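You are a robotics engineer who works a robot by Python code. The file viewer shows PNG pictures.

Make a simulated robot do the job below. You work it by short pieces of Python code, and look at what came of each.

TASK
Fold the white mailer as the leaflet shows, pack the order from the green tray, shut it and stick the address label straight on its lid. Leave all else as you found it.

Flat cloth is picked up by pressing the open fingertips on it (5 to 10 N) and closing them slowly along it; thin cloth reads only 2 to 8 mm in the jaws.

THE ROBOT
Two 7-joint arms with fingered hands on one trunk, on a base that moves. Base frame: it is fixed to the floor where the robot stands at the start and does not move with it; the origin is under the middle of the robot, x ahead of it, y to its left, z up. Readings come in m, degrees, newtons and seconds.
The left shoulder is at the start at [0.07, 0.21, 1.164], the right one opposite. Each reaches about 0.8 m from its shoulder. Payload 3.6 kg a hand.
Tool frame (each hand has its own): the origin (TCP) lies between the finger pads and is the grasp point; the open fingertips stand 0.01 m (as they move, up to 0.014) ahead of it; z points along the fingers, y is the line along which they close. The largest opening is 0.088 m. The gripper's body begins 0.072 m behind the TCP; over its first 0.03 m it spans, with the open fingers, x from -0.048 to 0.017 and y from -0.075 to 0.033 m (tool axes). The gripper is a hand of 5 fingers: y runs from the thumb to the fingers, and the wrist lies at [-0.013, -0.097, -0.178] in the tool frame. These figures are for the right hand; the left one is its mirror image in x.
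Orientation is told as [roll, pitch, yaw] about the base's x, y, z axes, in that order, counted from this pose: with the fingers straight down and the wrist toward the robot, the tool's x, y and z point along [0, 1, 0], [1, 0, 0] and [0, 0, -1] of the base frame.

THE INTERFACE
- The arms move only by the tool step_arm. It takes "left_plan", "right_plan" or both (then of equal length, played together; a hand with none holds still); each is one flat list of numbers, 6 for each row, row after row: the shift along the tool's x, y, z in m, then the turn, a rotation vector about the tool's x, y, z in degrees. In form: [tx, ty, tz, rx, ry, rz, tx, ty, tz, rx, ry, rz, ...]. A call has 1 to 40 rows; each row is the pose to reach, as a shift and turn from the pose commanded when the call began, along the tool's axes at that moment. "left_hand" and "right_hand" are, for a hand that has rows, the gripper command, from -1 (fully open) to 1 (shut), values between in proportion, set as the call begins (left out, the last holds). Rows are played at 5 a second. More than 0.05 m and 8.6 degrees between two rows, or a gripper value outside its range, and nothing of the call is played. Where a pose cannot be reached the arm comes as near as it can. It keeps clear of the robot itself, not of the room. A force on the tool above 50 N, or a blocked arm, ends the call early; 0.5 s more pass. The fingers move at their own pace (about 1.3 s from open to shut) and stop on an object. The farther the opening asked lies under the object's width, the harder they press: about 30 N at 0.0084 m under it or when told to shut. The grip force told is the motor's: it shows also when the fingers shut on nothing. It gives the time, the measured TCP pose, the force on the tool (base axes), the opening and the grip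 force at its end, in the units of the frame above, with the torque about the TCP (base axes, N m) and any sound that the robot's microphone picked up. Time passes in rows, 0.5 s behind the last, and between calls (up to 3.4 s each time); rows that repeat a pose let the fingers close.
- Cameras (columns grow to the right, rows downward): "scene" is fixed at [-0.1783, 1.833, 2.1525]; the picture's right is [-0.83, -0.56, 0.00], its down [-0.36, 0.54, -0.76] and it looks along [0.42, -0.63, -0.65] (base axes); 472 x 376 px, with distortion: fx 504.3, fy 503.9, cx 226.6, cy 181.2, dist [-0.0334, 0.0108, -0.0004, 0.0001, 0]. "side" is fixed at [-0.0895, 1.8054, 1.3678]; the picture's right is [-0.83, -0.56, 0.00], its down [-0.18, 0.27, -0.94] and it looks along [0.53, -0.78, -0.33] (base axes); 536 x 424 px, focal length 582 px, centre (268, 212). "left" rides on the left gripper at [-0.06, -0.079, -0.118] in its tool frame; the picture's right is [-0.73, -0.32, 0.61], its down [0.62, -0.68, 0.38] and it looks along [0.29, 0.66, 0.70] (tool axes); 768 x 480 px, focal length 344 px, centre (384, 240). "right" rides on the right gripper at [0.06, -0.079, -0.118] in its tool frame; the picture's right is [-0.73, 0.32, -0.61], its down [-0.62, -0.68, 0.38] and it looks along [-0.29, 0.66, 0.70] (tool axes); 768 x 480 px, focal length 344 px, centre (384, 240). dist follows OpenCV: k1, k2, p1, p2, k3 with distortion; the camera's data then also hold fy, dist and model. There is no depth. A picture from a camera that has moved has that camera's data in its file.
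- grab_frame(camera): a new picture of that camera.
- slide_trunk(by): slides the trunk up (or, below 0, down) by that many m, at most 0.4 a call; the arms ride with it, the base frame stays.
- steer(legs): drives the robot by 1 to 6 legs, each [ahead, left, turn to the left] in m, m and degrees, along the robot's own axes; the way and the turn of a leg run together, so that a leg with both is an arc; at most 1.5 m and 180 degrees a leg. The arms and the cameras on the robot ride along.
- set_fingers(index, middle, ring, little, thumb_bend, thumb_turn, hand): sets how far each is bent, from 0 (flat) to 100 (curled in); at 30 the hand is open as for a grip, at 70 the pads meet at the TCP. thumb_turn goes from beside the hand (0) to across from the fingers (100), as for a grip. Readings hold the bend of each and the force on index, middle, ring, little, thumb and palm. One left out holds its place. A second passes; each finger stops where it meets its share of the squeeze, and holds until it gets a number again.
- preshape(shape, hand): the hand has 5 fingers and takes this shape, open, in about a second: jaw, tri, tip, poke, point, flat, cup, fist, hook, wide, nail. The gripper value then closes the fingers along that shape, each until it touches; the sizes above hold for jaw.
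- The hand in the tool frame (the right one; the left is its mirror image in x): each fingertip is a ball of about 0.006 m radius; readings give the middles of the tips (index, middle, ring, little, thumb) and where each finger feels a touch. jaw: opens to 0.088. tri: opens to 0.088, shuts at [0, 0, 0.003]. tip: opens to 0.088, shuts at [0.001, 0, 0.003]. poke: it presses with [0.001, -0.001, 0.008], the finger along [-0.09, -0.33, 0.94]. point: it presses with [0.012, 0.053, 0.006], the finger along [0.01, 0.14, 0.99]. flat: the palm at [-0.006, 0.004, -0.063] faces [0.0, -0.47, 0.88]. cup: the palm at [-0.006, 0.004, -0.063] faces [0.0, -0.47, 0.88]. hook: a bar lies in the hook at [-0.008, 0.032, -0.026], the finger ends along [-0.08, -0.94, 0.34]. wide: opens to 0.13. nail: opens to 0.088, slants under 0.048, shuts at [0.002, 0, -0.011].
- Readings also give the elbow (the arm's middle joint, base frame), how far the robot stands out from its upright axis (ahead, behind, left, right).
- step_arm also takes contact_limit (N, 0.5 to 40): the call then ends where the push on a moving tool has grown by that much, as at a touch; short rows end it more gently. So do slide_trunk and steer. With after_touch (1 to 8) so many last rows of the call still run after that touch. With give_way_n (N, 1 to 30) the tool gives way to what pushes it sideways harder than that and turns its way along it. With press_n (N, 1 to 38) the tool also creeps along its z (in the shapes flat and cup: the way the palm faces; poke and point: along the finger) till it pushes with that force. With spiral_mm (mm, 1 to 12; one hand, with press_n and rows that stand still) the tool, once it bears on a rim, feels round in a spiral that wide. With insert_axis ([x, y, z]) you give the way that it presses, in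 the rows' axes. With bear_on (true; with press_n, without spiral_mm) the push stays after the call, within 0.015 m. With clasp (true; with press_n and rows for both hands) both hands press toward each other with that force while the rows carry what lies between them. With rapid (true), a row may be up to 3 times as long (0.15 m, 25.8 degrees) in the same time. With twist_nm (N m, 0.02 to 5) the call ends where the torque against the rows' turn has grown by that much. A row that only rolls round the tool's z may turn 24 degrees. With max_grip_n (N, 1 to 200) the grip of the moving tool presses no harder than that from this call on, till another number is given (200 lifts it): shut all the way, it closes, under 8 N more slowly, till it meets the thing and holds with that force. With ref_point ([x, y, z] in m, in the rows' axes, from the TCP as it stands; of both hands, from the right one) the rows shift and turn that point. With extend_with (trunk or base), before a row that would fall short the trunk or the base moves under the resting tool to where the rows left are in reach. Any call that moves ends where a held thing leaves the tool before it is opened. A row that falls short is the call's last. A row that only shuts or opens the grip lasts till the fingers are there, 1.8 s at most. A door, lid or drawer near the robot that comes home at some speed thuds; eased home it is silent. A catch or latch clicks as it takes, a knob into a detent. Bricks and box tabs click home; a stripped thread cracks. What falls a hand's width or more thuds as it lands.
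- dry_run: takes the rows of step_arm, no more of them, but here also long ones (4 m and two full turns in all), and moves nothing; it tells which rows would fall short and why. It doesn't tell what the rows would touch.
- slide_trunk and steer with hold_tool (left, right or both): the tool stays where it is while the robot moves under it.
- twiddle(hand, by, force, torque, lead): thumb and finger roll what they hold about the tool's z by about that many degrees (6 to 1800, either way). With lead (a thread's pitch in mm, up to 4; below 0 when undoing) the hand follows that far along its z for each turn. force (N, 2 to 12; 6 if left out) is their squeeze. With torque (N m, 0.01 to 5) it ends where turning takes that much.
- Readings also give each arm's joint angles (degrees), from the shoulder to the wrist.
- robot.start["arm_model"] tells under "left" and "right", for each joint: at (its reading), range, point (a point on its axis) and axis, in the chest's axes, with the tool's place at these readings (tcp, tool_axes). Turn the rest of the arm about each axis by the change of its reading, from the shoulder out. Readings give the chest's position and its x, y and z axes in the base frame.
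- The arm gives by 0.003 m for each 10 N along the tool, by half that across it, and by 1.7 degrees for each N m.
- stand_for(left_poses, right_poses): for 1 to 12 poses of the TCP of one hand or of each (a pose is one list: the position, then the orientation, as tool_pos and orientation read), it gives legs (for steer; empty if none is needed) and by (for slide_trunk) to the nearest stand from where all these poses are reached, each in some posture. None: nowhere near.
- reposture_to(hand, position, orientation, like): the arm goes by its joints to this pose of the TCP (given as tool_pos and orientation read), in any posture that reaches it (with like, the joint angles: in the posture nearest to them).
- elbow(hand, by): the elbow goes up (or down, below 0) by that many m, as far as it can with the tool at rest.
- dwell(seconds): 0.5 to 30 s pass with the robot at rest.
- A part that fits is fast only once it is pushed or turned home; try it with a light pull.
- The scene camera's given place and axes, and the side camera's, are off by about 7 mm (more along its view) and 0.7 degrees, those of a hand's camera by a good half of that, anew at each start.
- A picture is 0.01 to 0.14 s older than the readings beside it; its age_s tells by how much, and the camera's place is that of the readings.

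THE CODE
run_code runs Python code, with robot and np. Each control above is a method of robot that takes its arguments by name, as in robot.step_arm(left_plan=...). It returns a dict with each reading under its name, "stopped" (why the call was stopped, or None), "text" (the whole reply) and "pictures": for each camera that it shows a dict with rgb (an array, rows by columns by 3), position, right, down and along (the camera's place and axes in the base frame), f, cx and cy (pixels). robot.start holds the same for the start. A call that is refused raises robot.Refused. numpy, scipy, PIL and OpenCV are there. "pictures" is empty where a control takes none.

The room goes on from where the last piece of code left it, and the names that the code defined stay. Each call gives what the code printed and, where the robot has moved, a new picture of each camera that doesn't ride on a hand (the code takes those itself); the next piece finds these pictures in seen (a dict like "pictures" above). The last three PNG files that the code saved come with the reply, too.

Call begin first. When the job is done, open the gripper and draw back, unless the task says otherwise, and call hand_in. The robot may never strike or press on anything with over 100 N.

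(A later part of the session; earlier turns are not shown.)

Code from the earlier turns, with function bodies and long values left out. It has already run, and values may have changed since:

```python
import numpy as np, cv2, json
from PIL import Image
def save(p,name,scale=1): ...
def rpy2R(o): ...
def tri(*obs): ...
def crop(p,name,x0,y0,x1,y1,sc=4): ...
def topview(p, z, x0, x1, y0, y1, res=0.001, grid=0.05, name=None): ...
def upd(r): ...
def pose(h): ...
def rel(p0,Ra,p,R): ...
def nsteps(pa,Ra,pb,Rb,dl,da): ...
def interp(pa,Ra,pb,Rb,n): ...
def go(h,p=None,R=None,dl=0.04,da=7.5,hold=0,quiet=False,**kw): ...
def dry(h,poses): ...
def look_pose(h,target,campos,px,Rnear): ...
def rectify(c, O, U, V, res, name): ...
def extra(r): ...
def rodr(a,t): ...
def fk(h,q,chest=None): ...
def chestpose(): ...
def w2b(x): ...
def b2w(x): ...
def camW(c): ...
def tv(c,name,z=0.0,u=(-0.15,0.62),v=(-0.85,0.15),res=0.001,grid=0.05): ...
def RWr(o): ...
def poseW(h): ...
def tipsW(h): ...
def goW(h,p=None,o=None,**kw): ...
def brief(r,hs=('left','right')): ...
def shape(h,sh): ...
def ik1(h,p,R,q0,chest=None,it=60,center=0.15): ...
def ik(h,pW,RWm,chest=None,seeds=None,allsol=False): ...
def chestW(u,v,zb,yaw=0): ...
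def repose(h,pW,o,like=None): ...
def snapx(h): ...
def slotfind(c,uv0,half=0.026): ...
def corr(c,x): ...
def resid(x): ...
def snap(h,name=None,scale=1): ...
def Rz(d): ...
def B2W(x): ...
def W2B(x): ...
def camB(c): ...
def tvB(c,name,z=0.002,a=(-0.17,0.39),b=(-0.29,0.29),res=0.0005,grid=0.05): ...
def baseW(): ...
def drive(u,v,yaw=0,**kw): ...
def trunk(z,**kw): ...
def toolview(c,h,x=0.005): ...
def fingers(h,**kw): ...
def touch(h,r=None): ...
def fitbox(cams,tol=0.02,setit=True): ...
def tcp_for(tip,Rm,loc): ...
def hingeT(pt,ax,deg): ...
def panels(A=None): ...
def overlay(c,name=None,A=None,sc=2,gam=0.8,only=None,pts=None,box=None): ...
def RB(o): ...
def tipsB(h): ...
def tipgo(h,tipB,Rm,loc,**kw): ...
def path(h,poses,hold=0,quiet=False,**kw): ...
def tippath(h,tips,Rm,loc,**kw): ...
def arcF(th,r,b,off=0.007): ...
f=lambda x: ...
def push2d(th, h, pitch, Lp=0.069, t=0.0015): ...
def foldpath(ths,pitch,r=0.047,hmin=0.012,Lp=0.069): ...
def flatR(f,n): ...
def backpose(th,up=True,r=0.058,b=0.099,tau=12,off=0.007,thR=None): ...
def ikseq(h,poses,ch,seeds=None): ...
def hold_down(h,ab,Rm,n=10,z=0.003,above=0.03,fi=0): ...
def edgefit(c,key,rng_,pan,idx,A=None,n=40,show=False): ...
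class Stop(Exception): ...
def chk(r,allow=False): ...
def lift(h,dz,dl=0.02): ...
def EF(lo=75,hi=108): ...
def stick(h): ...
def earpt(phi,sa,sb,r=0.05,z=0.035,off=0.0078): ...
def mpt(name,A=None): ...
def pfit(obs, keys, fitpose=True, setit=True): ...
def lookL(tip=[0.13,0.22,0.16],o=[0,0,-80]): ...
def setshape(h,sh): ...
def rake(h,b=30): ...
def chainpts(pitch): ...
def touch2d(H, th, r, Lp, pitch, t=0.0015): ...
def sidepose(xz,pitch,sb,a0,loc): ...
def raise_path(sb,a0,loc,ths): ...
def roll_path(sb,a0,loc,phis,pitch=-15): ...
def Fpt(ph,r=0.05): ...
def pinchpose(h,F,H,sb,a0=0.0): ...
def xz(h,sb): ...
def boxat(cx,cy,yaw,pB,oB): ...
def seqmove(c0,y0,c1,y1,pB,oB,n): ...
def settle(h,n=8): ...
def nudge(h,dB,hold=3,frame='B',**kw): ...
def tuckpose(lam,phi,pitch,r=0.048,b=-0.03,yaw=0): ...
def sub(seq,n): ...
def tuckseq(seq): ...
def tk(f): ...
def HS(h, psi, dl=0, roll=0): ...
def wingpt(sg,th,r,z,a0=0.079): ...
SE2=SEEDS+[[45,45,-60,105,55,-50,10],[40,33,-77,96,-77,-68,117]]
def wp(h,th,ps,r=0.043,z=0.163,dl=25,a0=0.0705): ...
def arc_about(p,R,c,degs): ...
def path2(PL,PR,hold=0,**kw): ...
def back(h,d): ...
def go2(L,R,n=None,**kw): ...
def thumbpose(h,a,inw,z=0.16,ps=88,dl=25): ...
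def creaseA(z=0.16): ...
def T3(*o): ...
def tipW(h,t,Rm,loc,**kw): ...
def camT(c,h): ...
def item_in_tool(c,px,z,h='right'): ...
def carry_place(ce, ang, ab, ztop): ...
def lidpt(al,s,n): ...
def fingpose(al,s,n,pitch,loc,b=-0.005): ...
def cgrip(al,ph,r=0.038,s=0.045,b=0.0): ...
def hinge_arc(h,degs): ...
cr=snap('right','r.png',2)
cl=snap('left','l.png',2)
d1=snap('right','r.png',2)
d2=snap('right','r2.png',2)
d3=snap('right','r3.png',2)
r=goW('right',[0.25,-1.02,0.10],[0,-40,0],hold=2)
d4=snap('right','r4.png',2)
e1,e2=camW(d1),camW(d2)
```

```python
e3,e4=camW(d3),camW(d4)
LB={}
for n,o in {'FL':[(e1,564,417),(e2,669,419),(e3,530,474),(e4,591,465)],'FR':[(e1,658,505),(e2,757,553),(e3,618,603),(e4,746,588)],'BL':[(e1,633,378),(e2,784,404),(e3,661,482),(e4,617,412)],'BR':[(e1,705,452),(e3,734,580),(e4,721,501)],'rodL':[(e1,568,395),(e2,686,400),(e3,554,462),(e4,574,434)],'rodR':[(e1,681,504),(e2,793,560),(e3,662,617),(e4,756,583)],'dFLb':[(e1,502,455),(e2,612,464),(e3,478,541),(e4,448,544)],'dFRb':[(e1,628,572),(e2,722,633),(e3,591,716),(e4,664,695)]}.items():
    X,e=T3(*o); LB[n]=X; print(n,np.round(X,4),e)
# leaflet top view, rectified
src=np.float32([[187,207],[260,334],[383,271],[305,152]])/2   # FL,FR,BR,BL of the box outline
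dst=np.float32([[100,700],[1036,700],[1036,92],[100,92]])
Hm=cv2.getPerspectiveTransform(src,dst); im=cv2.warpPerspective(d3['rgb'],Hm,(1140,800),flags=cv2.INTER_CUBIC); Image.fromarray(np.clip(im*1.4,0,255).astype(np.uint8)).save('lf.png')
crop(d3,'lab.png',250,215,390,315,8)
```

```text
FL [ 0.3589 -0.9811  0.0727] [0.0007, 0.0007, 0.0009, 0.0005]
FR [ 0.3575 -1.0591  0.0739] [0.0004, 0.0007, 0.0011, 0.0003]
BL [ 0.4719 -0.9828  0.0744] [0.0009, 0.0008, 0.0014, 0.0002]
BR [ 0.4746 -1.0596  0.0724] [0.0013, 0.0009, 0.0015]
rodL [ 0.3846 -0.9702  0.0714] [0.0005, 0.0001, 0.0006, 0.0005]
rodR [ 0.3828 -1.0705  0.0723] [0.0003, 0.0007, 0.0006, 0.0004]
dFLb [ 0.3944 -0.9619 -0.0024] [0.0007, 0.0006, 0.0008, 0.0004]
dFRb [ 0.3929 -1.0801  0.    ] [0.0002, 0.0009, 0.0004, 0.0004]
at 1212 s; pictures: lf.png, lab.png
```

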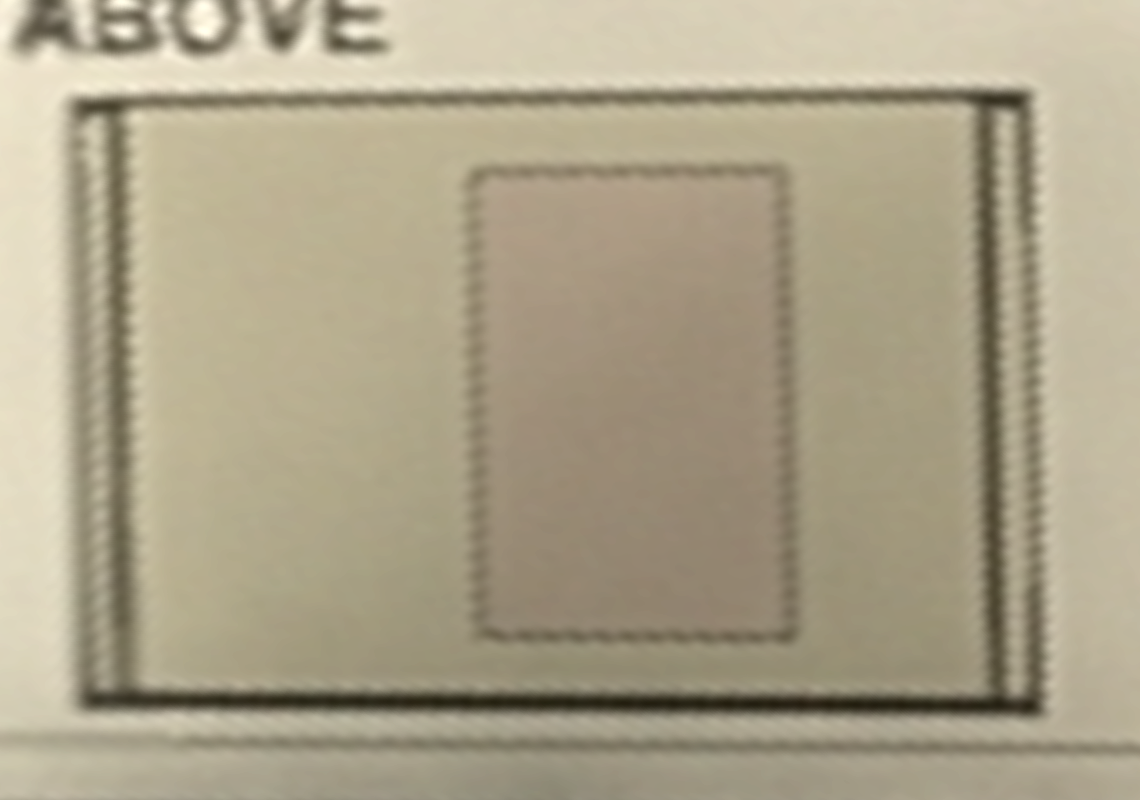

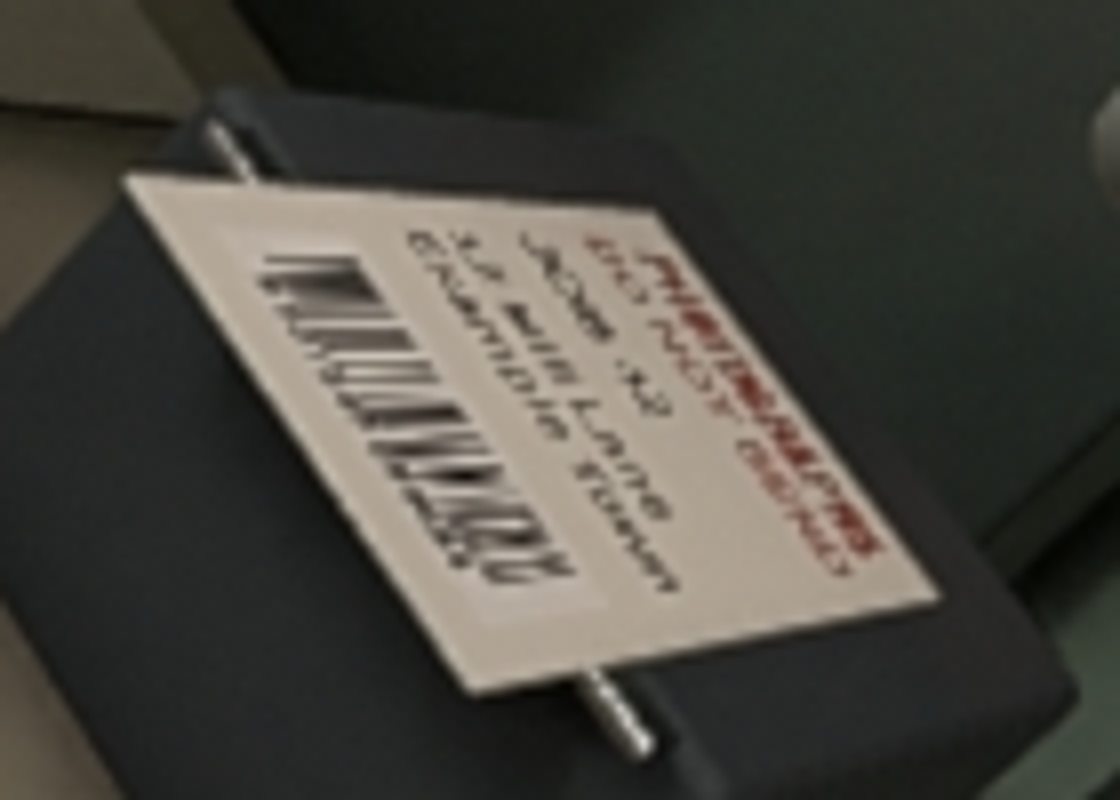

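```python
Rp=rpy2R([0,-63,0])
pick=[(np.array([0.30,-1.02,0.08]),Rp),(np.array([0.37,-1.02,0.074]),Rp),(np.array([0.36,-1.02,0.13]),Rp),(np.array([0.25,-1.02,0.17]),Rp)]
for (u,v,zb) in [(-0.42,-0.72,1.24),(-0.40,-0.76,1.2),(-0.40,-0.76,1.14),(-0.40,-0.80,1.14),(-0.40,-0.72,1.1),(-0.43,-0.76,1.1)]:
    print(u,v,zb,ikseq('right',pick,chestW(u,v,zb),SE2))
s=ik('right',pick[1][0],Rp,chest=chestW(-0.40,-0.76,1.16),seeds=SE2,allsol=True); print(s)
place=[(B2W([-0.05,-0.019,0.16]),RB([0,-63,0])),(B2W([-0.047,-0.019,0.09]),RB([0,-63,0])),(B2W([-0.10,-0.019,0.10]),RB([0,-63,0]))]
for (u,v,zb) in [(-0.55,-0.10,1.2),(-0.60,-0.10,1.2),(-0.60,-0.10,1.14),(-0.65,-0.10,1.14),(-0.6,-0.2,1.16),(-0.65,-0.2,1.16)]:
    print(u,v,zb,ikseq('right',place,chestW(u,v,zb),SE2))
```

```text
-0.42 -0.72 1.24 (-2.1, [[28, 13, -2, 54, -7, 18, 19], [28, 13, -2, 54, -7, 18, 19]])
-0.4 -0.76 1.2 (33.1, [[21, 11, -3, 73, 12, 6, 0], [15, 10, 2, 100, 11, -15, -1]])
-0.4 -0.76 1.14 (37.6, [[46, 45, -63, 83, -58, -39, 119], [45, 56, -55, 106, -36, -43, 97]])
-0.4 -0.8 1.14 (33.9, [[46, 41, -63, 85, -55, -42, 113], [44, 50, -55, 107, -35, -47, 91]])
-0.4 -0.72 1.1 (37.0, [[25, 25, -10, 86, -15, -11, 41], [25, 40, -14, 107, -8, -29, 48]])
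-0.43 -0.76 1.1 (39.0, [[53, 43, -63, 80, -52, -35, 115], [55, 54, -59, 102, -28, -41, 93]])
[(np.float64(33.8), [38, 11, -8, 54, 12, 9, 2], array([-0.12, -1.02,  0.09])), (np.float64(33.5), [38, 10, -7, 54, 8, 9, 4], array([-0.12, -1.02,  0.09])), (np.float64(32.9), [38, 10, -6, 54, 3, 8, 9], array([-0.12, -1.02,  0.09])), (np.float64(32.9), [44, 25, -41, 54, -96, -21, 139], array([-0.12, -1.08,  0.12])), (np.float64(31.9), [53, 30, -63, 54, -79, -31, 140], array([-0.1 , -1.1 ,  0.15])), (np.float64(31.1), [38, 8, -2, 54, -13, 9, 21], array([-0.12, -1.01,  0.09])), (np.float64(22.1), [39, -1, 16, 54, 113, -15, -123], array([-0.12, -0.97,  0.09]))]
-0.55 -0.1 1.2 (31.4, [[38, 41, -61, 107, -49, -50, 96], [22, 40, -54, 109, -64, -48, 102]])
-0.6 -0.1 1.2 (36.0, [[45, 37, -63, 95, -50, -45, 101], [30, 37, -57, 98, -63, -45, 106]])
-0.6 -0.1 1.14 (35.6, [[29, 20, -27, 101, -29, -30, 53], [15, 19, -24, 107, -42, -26, 61]])
-0.65 -0.1 1.14 (38.5, [[56, 34, -64, 87, -39, -41, 97], [42, 36, -59, 95, -50, -43, 99]])
-0.6 -0.2 1.16 (30.1, [[47, 22, -60, 93, -44, -51, 85], [33, 22, -56, 99, -56, -49, 87]])
-0.65 -0.2 1.16 (34.2, [[54, 18, -64, 79, -45, -46, 93], [41, 20, -60, 86, -56, -47, 94]])
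at 1212 s; pictures: none, as the robot has not moved
```

```python
r=goW('right',[0.10,-1.05,0.30],[0,-45,0])
r=goW('left',[0.0,-0.40,0.32],poseW('left')[1],quiet=True)
r=drive(-0.40,-0.78,0); r=trunk(1.15); brief(r)
r=repose('right',[0.20,-1.05,0.20],[0,-63,0],like=[42,58,-52,112,-35,-48,92])
T=setshape('right','tri')
r=goW('right',hold=9,right_hand=1,max_grip_n=6,quiet=True); T=settle('right'); print(r['right_gripper_width'])
cr=snap('right','r.png',2)
```

```text
R [ 0.1277 -1.0457  0.2657] [  0.3 -44.5  -0.1] F [-0.1 -0.4  0. ] w 0.0854 ff [0.0, 0.0, 0.0, 0.0, 0.0, 0.0] q [126, 77, -146, 123, 164, 44, -67]
  >> right hand out of reach, approached as far as the arm can: row 6 (row 6: joint 3, 5 at its end (1 is at the shoulder); short by 0.01 m and 0.0 degrees)
base [-0.4   -0.782 -0.1  ] []
chest z 1.1503 []
L [ 0.0404 -0.4616  0.2174] [  0.1 -15.2 -54.5] F [ 0.   0.  -0.3] w 0.0001 ff [0.1, 0.0, 0.0, 0.1, 0.1, 0.0] q [28, 95, -19, 113, 130, -54, -43]
R [ 0.1669 -1.1074  0.1629] [  0.3 -44.5  -0.1] F [-0.1  0.1  0.6] w 0.0854 ff [0.0, 0.0, 0.0, 0.1, 0.0, 0.1] q [126, 77, -146, 123, 164, 44, -67]
R [ 0.2003 -1.0501  0.2006] [  0.2 -62.9  -0.2] F [-0.3 -0.6  0.8] w 0.0854 ff [0.1, 0.1, 0.0, 0.0, 0.0, 0.0] q [42, 66, -55, 120, -33, -49, 98]
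right tri [31.0, 30.0, 95.0, 96.0, 30.0, 97.0] [[0.0069, 0.0486, 0.0023], [-0.0077, 0.0499, 0.0035], [-0.0209, -0.0068, -0.0471], [-0.0309, -0.007, -0.0521], [-0.0007, -0.051, 0.001]]
right [71.0, 71.0, 100.0, 100.0, 70.0, 100.0] [[0.0073, 0.0011, 0.0026], [-0.0074, 0.0041, 0.0025], [-0.0207, -0.0051, -0.0545], [-0.0307, -0.0042, -0.0595], [0.0012, -0.0045, 0.0013]]
0.0
at 1231 s; pictures: scene, side, r.png
```

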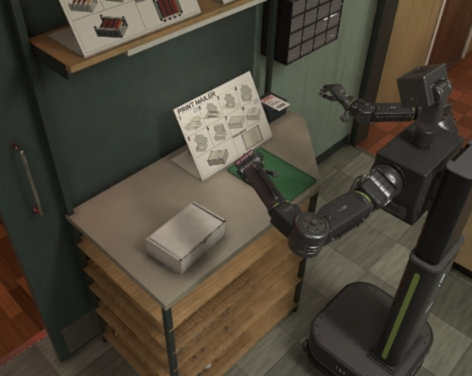

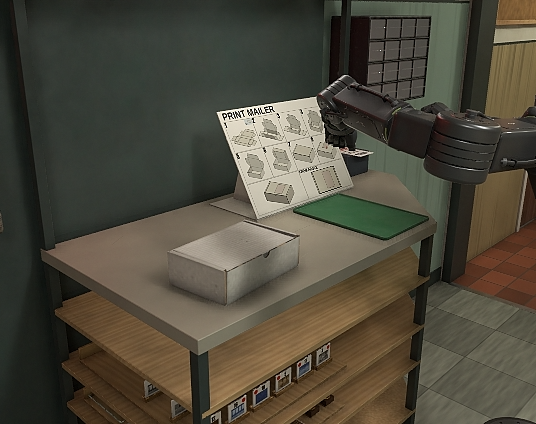

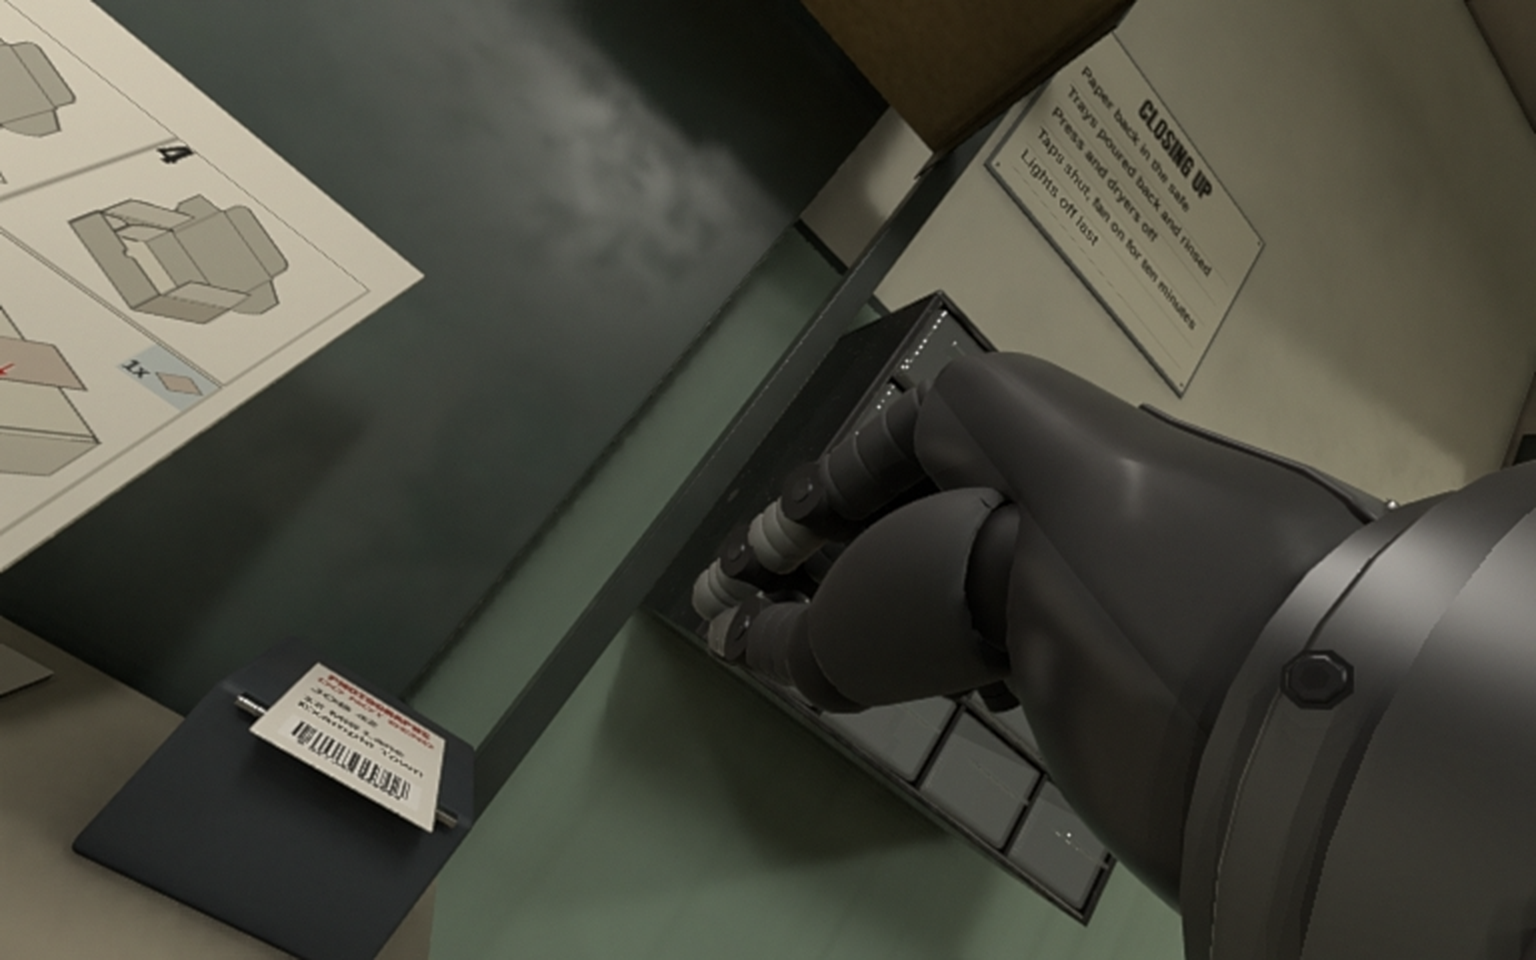

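```python
r=goW('right',hold=6,right_hand=0.5,quiet=True); T=settle('right')
r=goW('right',[0.31,-1.02,0.125],Rp,dl=0.02,hold=1); print(b2w(r['right_elbow']))
g1=snap('right')
r=goW('right',[0.335,-1.02,0.078],Rp,dl=0.005,hold=2,contact_limit=4); print(b2w(r['right_elbow']),tipsW('right')[[0,1,4]])
g2=snap('right'); save(g1,'r1.png',2); save(g2,'r2.png',2)
```

```text
right [60.0, 60.0, 95.0, 96.0, 60.0, 100.0] [[0.0068, 0.0179, 0.0033], [-0.0071, 0.0162, 0.004], [-0.0215, -0.0061, -0.0461], [-0.0296, -0.0074, -0.0525], [-0.0003, -0.018, 0.0024]]
R [ 0.3079 -1.0179  0.1251] [  0.1 -62.8   0.3] F [ 0.  -0.2  0.6] w 0.0214 ff [0.0, 0.1, 0.0, 0.1, 0.0, 0.0] q [45, 43, -56, 88, -50, -36, 106]
[-0.1471 -1.1837  0.1405]
R [ 0.3386 -1.0229  0.0783] [ -0.  -63.4   0. ] F [-0.3  0.1  0. ] w 0.0214 ff [0.1, 0.0, 0.1, 0.1, 0.1, 0.0] q [45, 36, -56, 72, -66, -33, 121]
[-0.1296 -1.1493  0.127 ] [[ 0.3495 -1.0161  0.0928]
 [ 0.3494 -1.03    0.091 ]
 [ 0.3327 -1.0232  0.0611]]
at 1240 s; pictures: scene, side, r1.png, r2.png
```

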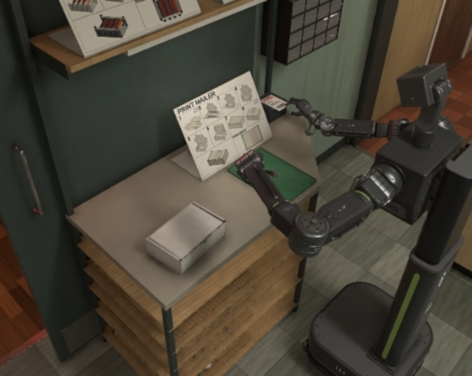

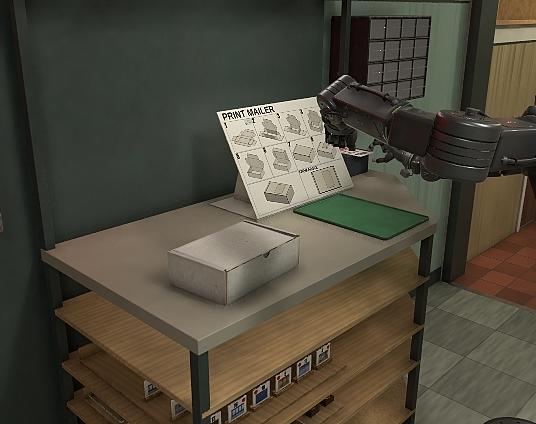

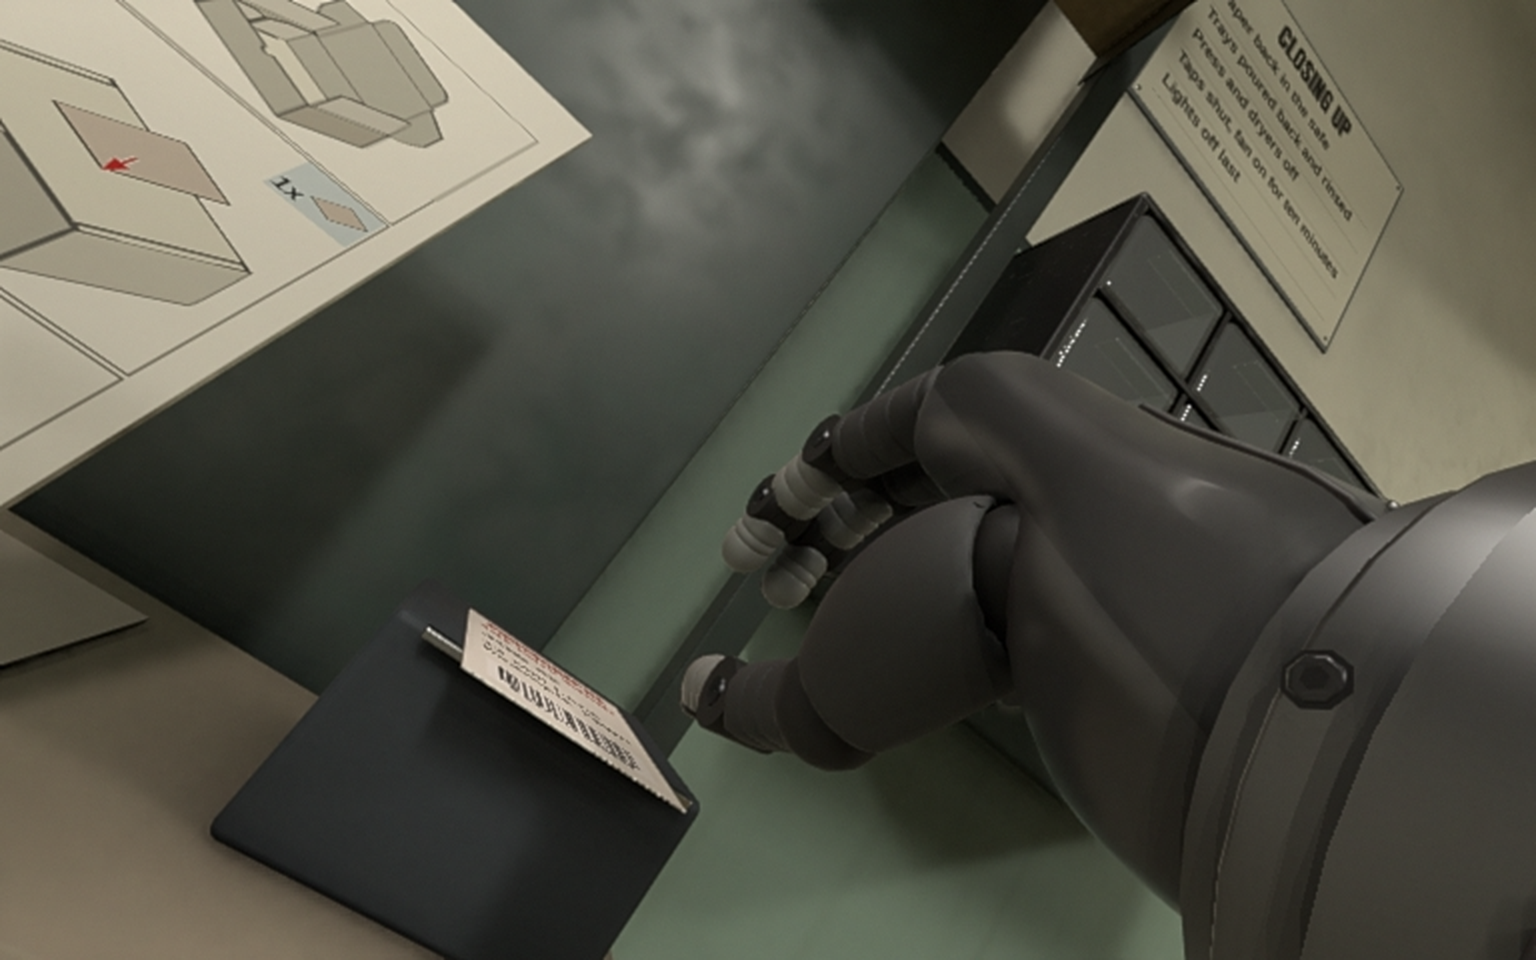

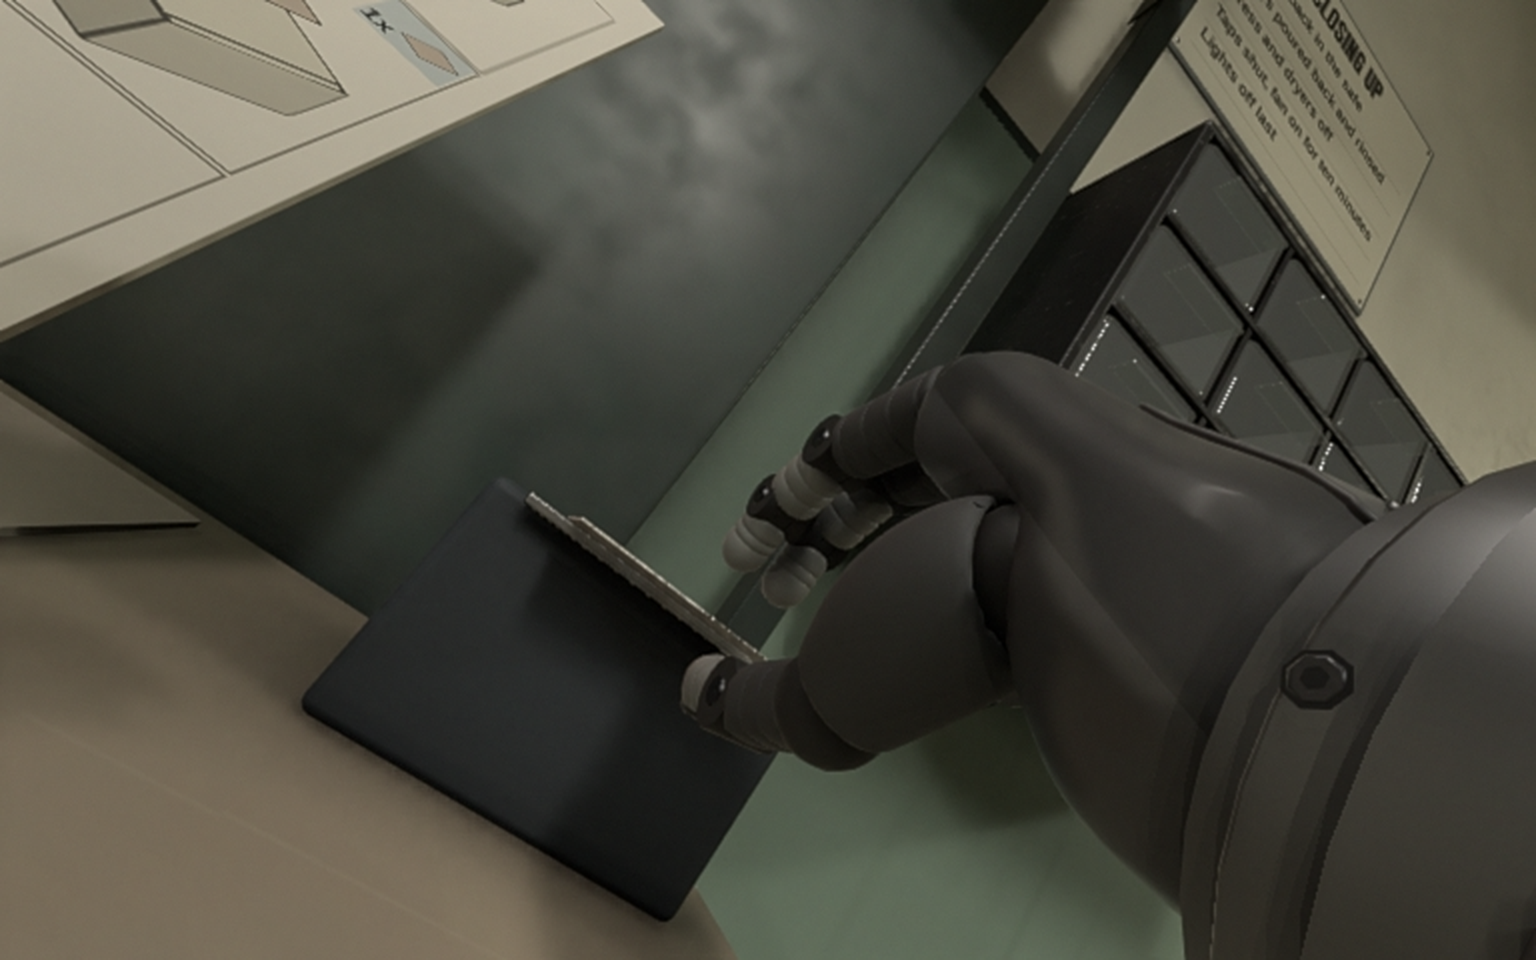

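```python
f0,f1,f2=camW(cr),camW(g1),camW(g2)
for n,o in {'FL':[(f0,249,733),(f1,461,665),(f2,581,516)],'FR':[(f0,433,830),(f1,686,812)],'BL':[(f0,318,662),(f1,470,609)],'rodL':[(f0,240,699),(f1,426,633),(f2,531,497)]}.items():
    X,e=T3(*o); print(n,np.round(X,4),e)
print(f2['position'])
```

```text
FL [ 0.3547 -0.9807  0.074 ] [0.0028, 0.001, 0.0021]
FR [ 0.3631 -1.0605  0.072 ] [0.0001, 0.0001]
BL [ 0.4833 -0.9829  0.0715] [0.0006, 0.0006]
rodL [ 0.3815 -0.97    0.0721] [0.0021, 0.0013, 0.0017]
[ 0.1892 -0.9592  0.0617]
at 1240 s; pictures: none, as the robot has not moved
```

```python
r=goW('right',[0.3675,-1.0205,0.0755],Rp,dl=0.004,hold=2,contact_limit=3); print(tipsW('right')[[0,1,4]])
g1=snap('right'); crop(g1,'r1.png',230,200,500,420,4)
r=goW('right',hold=10,right_hand=1,max_grip_n=7); print(tipsW('right')[[0,1,4]],touch('right'))
g2=snap('right'); crop(g2,'r2.png',230,200,500,420,4)
```

```text
R [ 0.3667 -1.0199  0.076 ] [ -0.1 -63.3   0.1] F [ 0.  -0.1  0.1] w 0.0214 ff [0.0, 0.1, 0.0, 0.0, 0.1, 0.0] q [49, 30, -57, 61, -74, -30, 129]
[[ 0.3777 -1.0131  0.0905]
 [ 0.3775 -1.027   0.0887]
 [ 0.3607 -1.0202  0.0588]]
R [ 0.3661 -1.018   0.0767] [  0.  -63.5  -0. ] F [-0.5  0.3  2.7] w 0.0 ff [4.4, 5.3, 0.0, 0.0, 6.5, 0.0] q [49, 30, -57, 61, -74, -30, 129]
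[[ 0.3726 -1.0111  0.0798]
 [ 0.3706 -1.0259  0.0808]
 [ 0.3652 -1.0176  0.0715]] [[0.0077, 0.002, 0.0052], [-0.0062, 0.0043, 0.0072], None, None, [0.0007, -0.0028, -0.006]]
at 1246 s; pictures: scene, side, r1.png, r2.png
```

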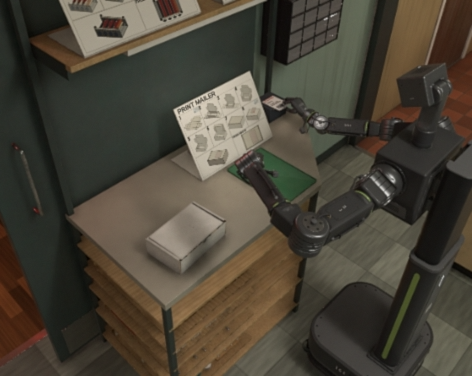

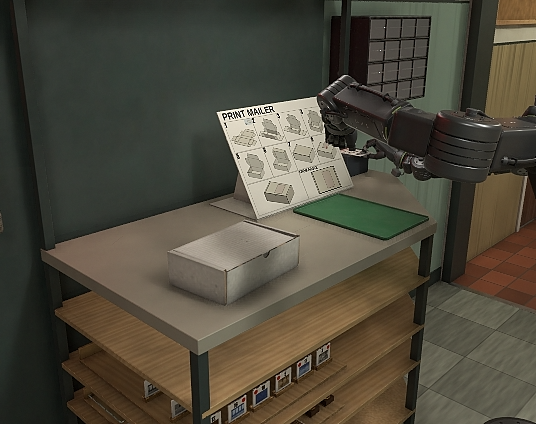

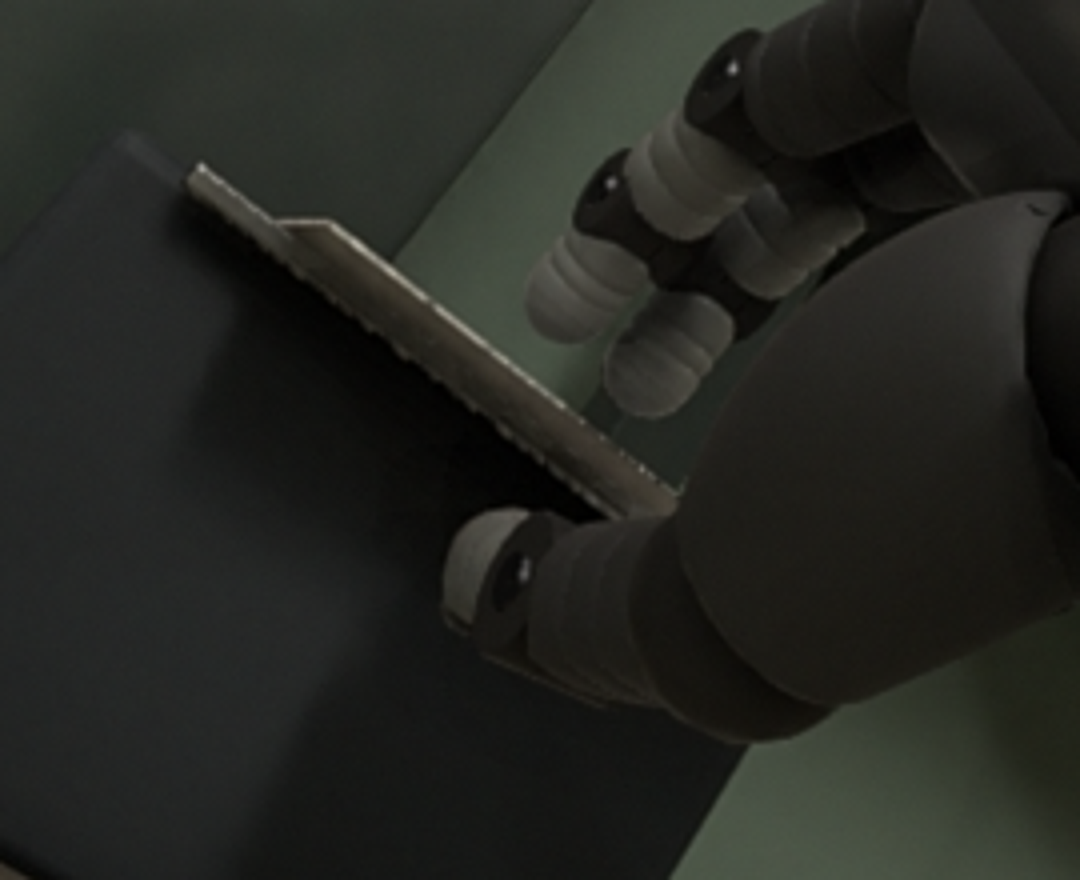

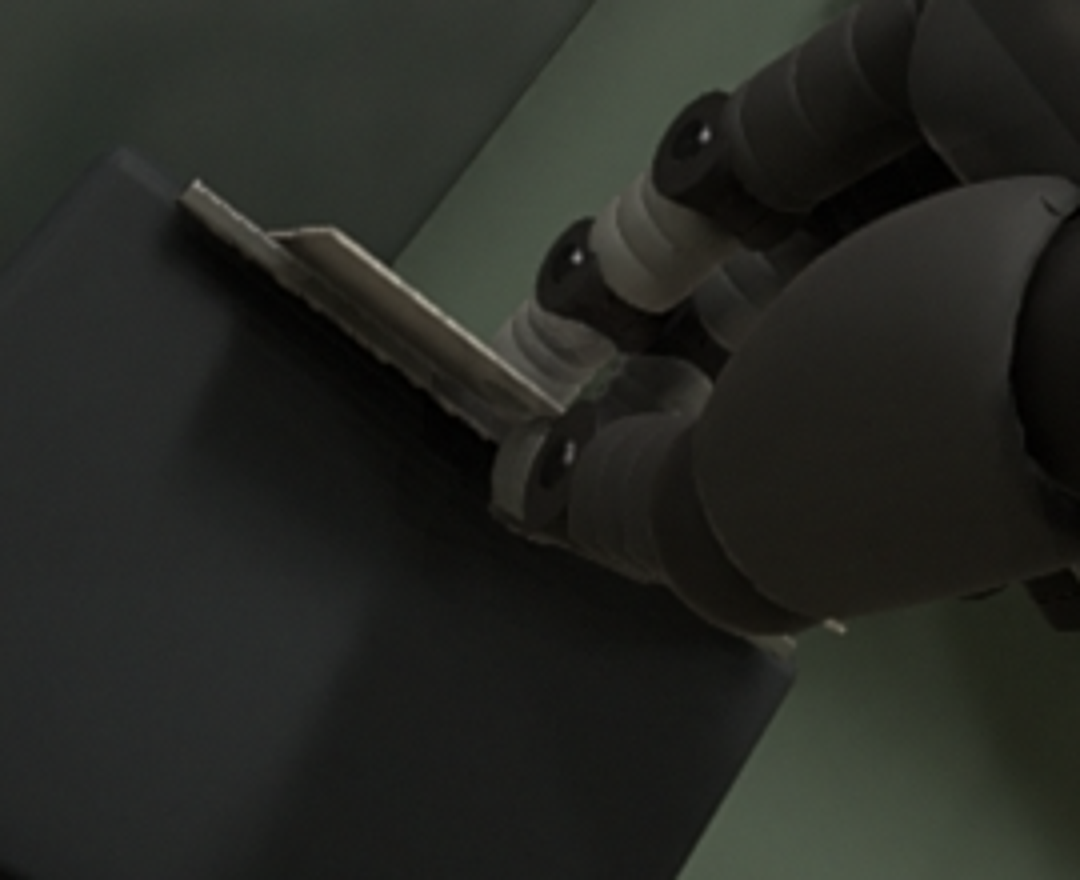

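```python
r=nudge('right',[0,0,0.015],frame='W',dl=0.002,hold=3,contact_limit=8); print(tipsW('right')[[0,1,4]],touch('right'))
g2=snap('right'); crop(g2,'r2.png',200,180,500,440,4); cs=snap('side'); crop(cs,'s.png',320,120,430,190,8); cs=snap('scene'); crop(cs,'sc.png',250,80,330,140,10)
```

```text
R [ 0.3657 -1.0204  0.0912] [  0.1 -63.3   0.1] F [ 0.6 -0.4  0.4] w 0.0 ff [2.9, 2.7, 0.0, 0.0, 5.3, 0.0] q [49, 31, -56, 64, -70, -29, 124]
[[ 0.3707 -1.0134  0.0942]
 [ 0.3703 -1.0291  0.0946]
 [ 0.3662 -1.0199  0.0865]] [[0.0068, 0.0002, 0.0055], [-0.0087, 0.0005, 0.0043], None, None, [-0.0003, -0.0018, -0.0009]]
at 1248 s; pictures: scene, side, r2.png, s.png, sc.png
```

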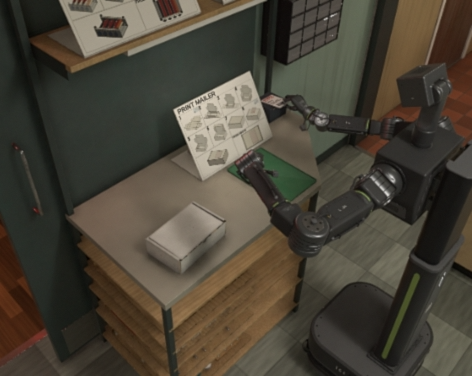

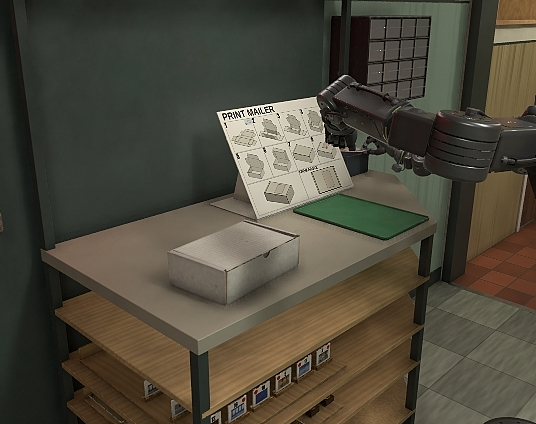

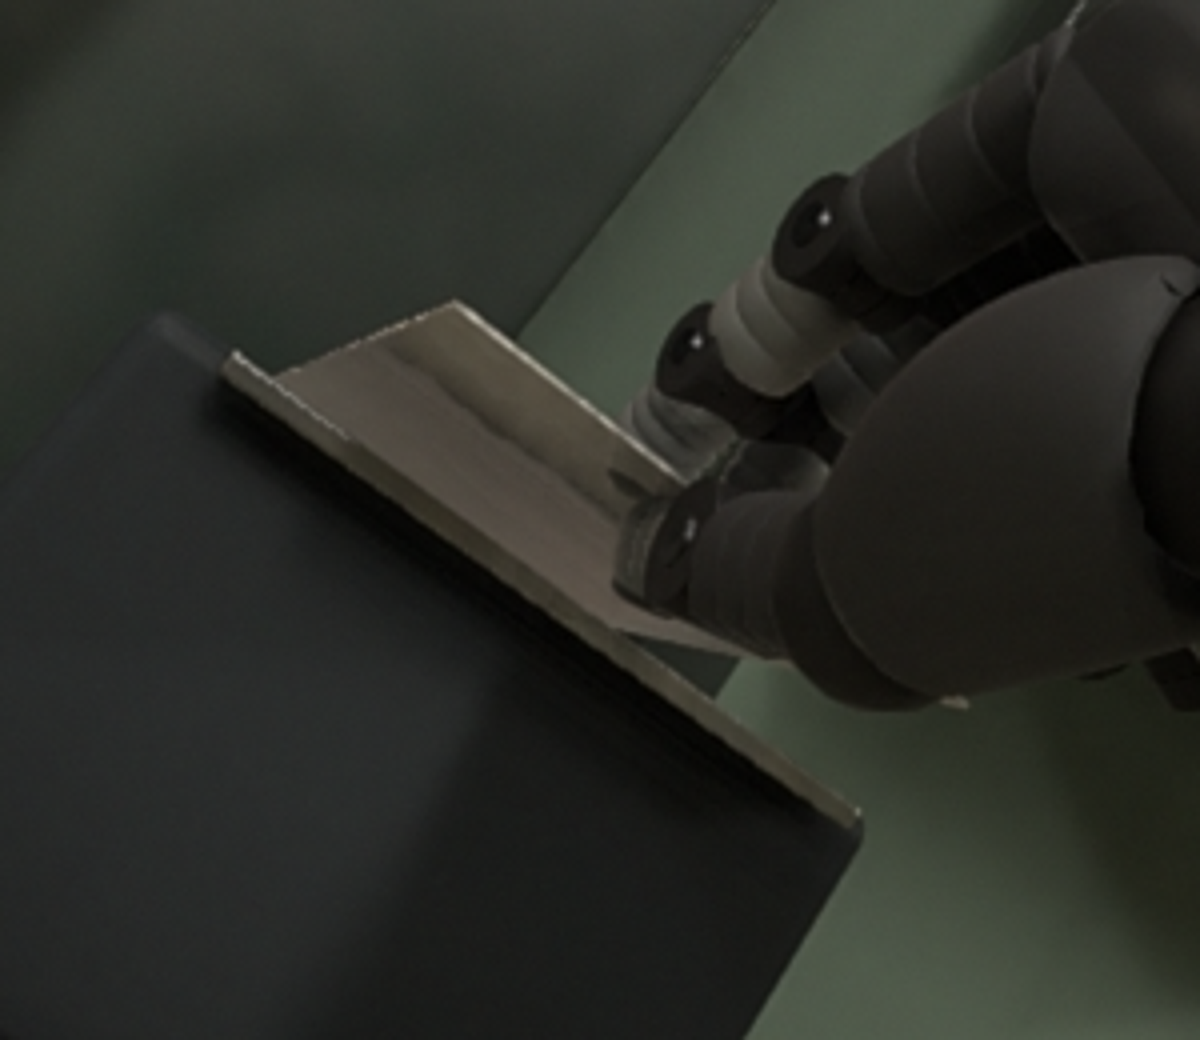

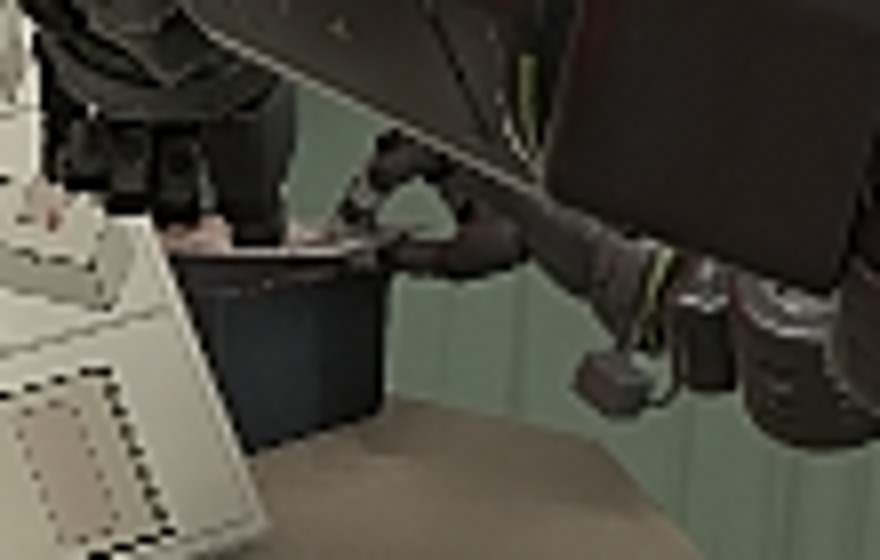

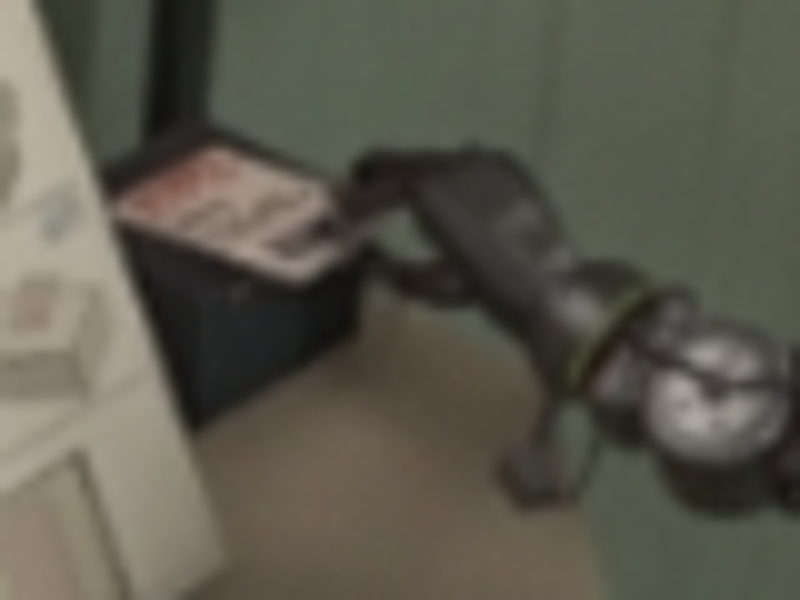

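```python
r=nudge('right',[0,0,0.03],frame='W',dl=0.003,hold=1); print(touch('right'))
g1=snap('right'); crop(g1,'r1.png',200,180,500,440,3)
r=nudge('right',[-0.01,0,0.045],frame='W',dl=0.004,hold=3); print(touch('right'))
g2=snap('right','r2.png',2); cs=snap('side'); crop(cs,'s.png',310,100,430,190,8)
```

```text
R [ 0.3662 -1.0196  0.119 ] [  0.1 -63.3   0.1] F [-0.2  0.2  0.1] w 0.0 ff [2.7, 3.0, 0.0, 0.0, 5.6, 0.0] q [51, 33, -54, 68, -61, -28, 115]
[[0.0071, 0.0001, 0.0027], [-0.0069, -0.0002, 0.0031], None, None, [-0.0008, -0.0002, 0.0015]]
R [ 0.3557 -1.0194  0.1653] [  0.1 -63.2   0.1] F [ 0.3  0.2 -1.3] w 0.0 ff [2.7, 3.1, 0.1, 0.0, 5.6, 0.0] q [54, 38, -57, 77, -45, -32, 103]
[[0.0075, 0.0004, 0.0035], [-0.0076, -0.0001, 0.0024], None, None, [0.0004, 0.0001, 0.0023]]
at 1254 s; pictures: scene, side, r1.png, r2.png, s.png
```

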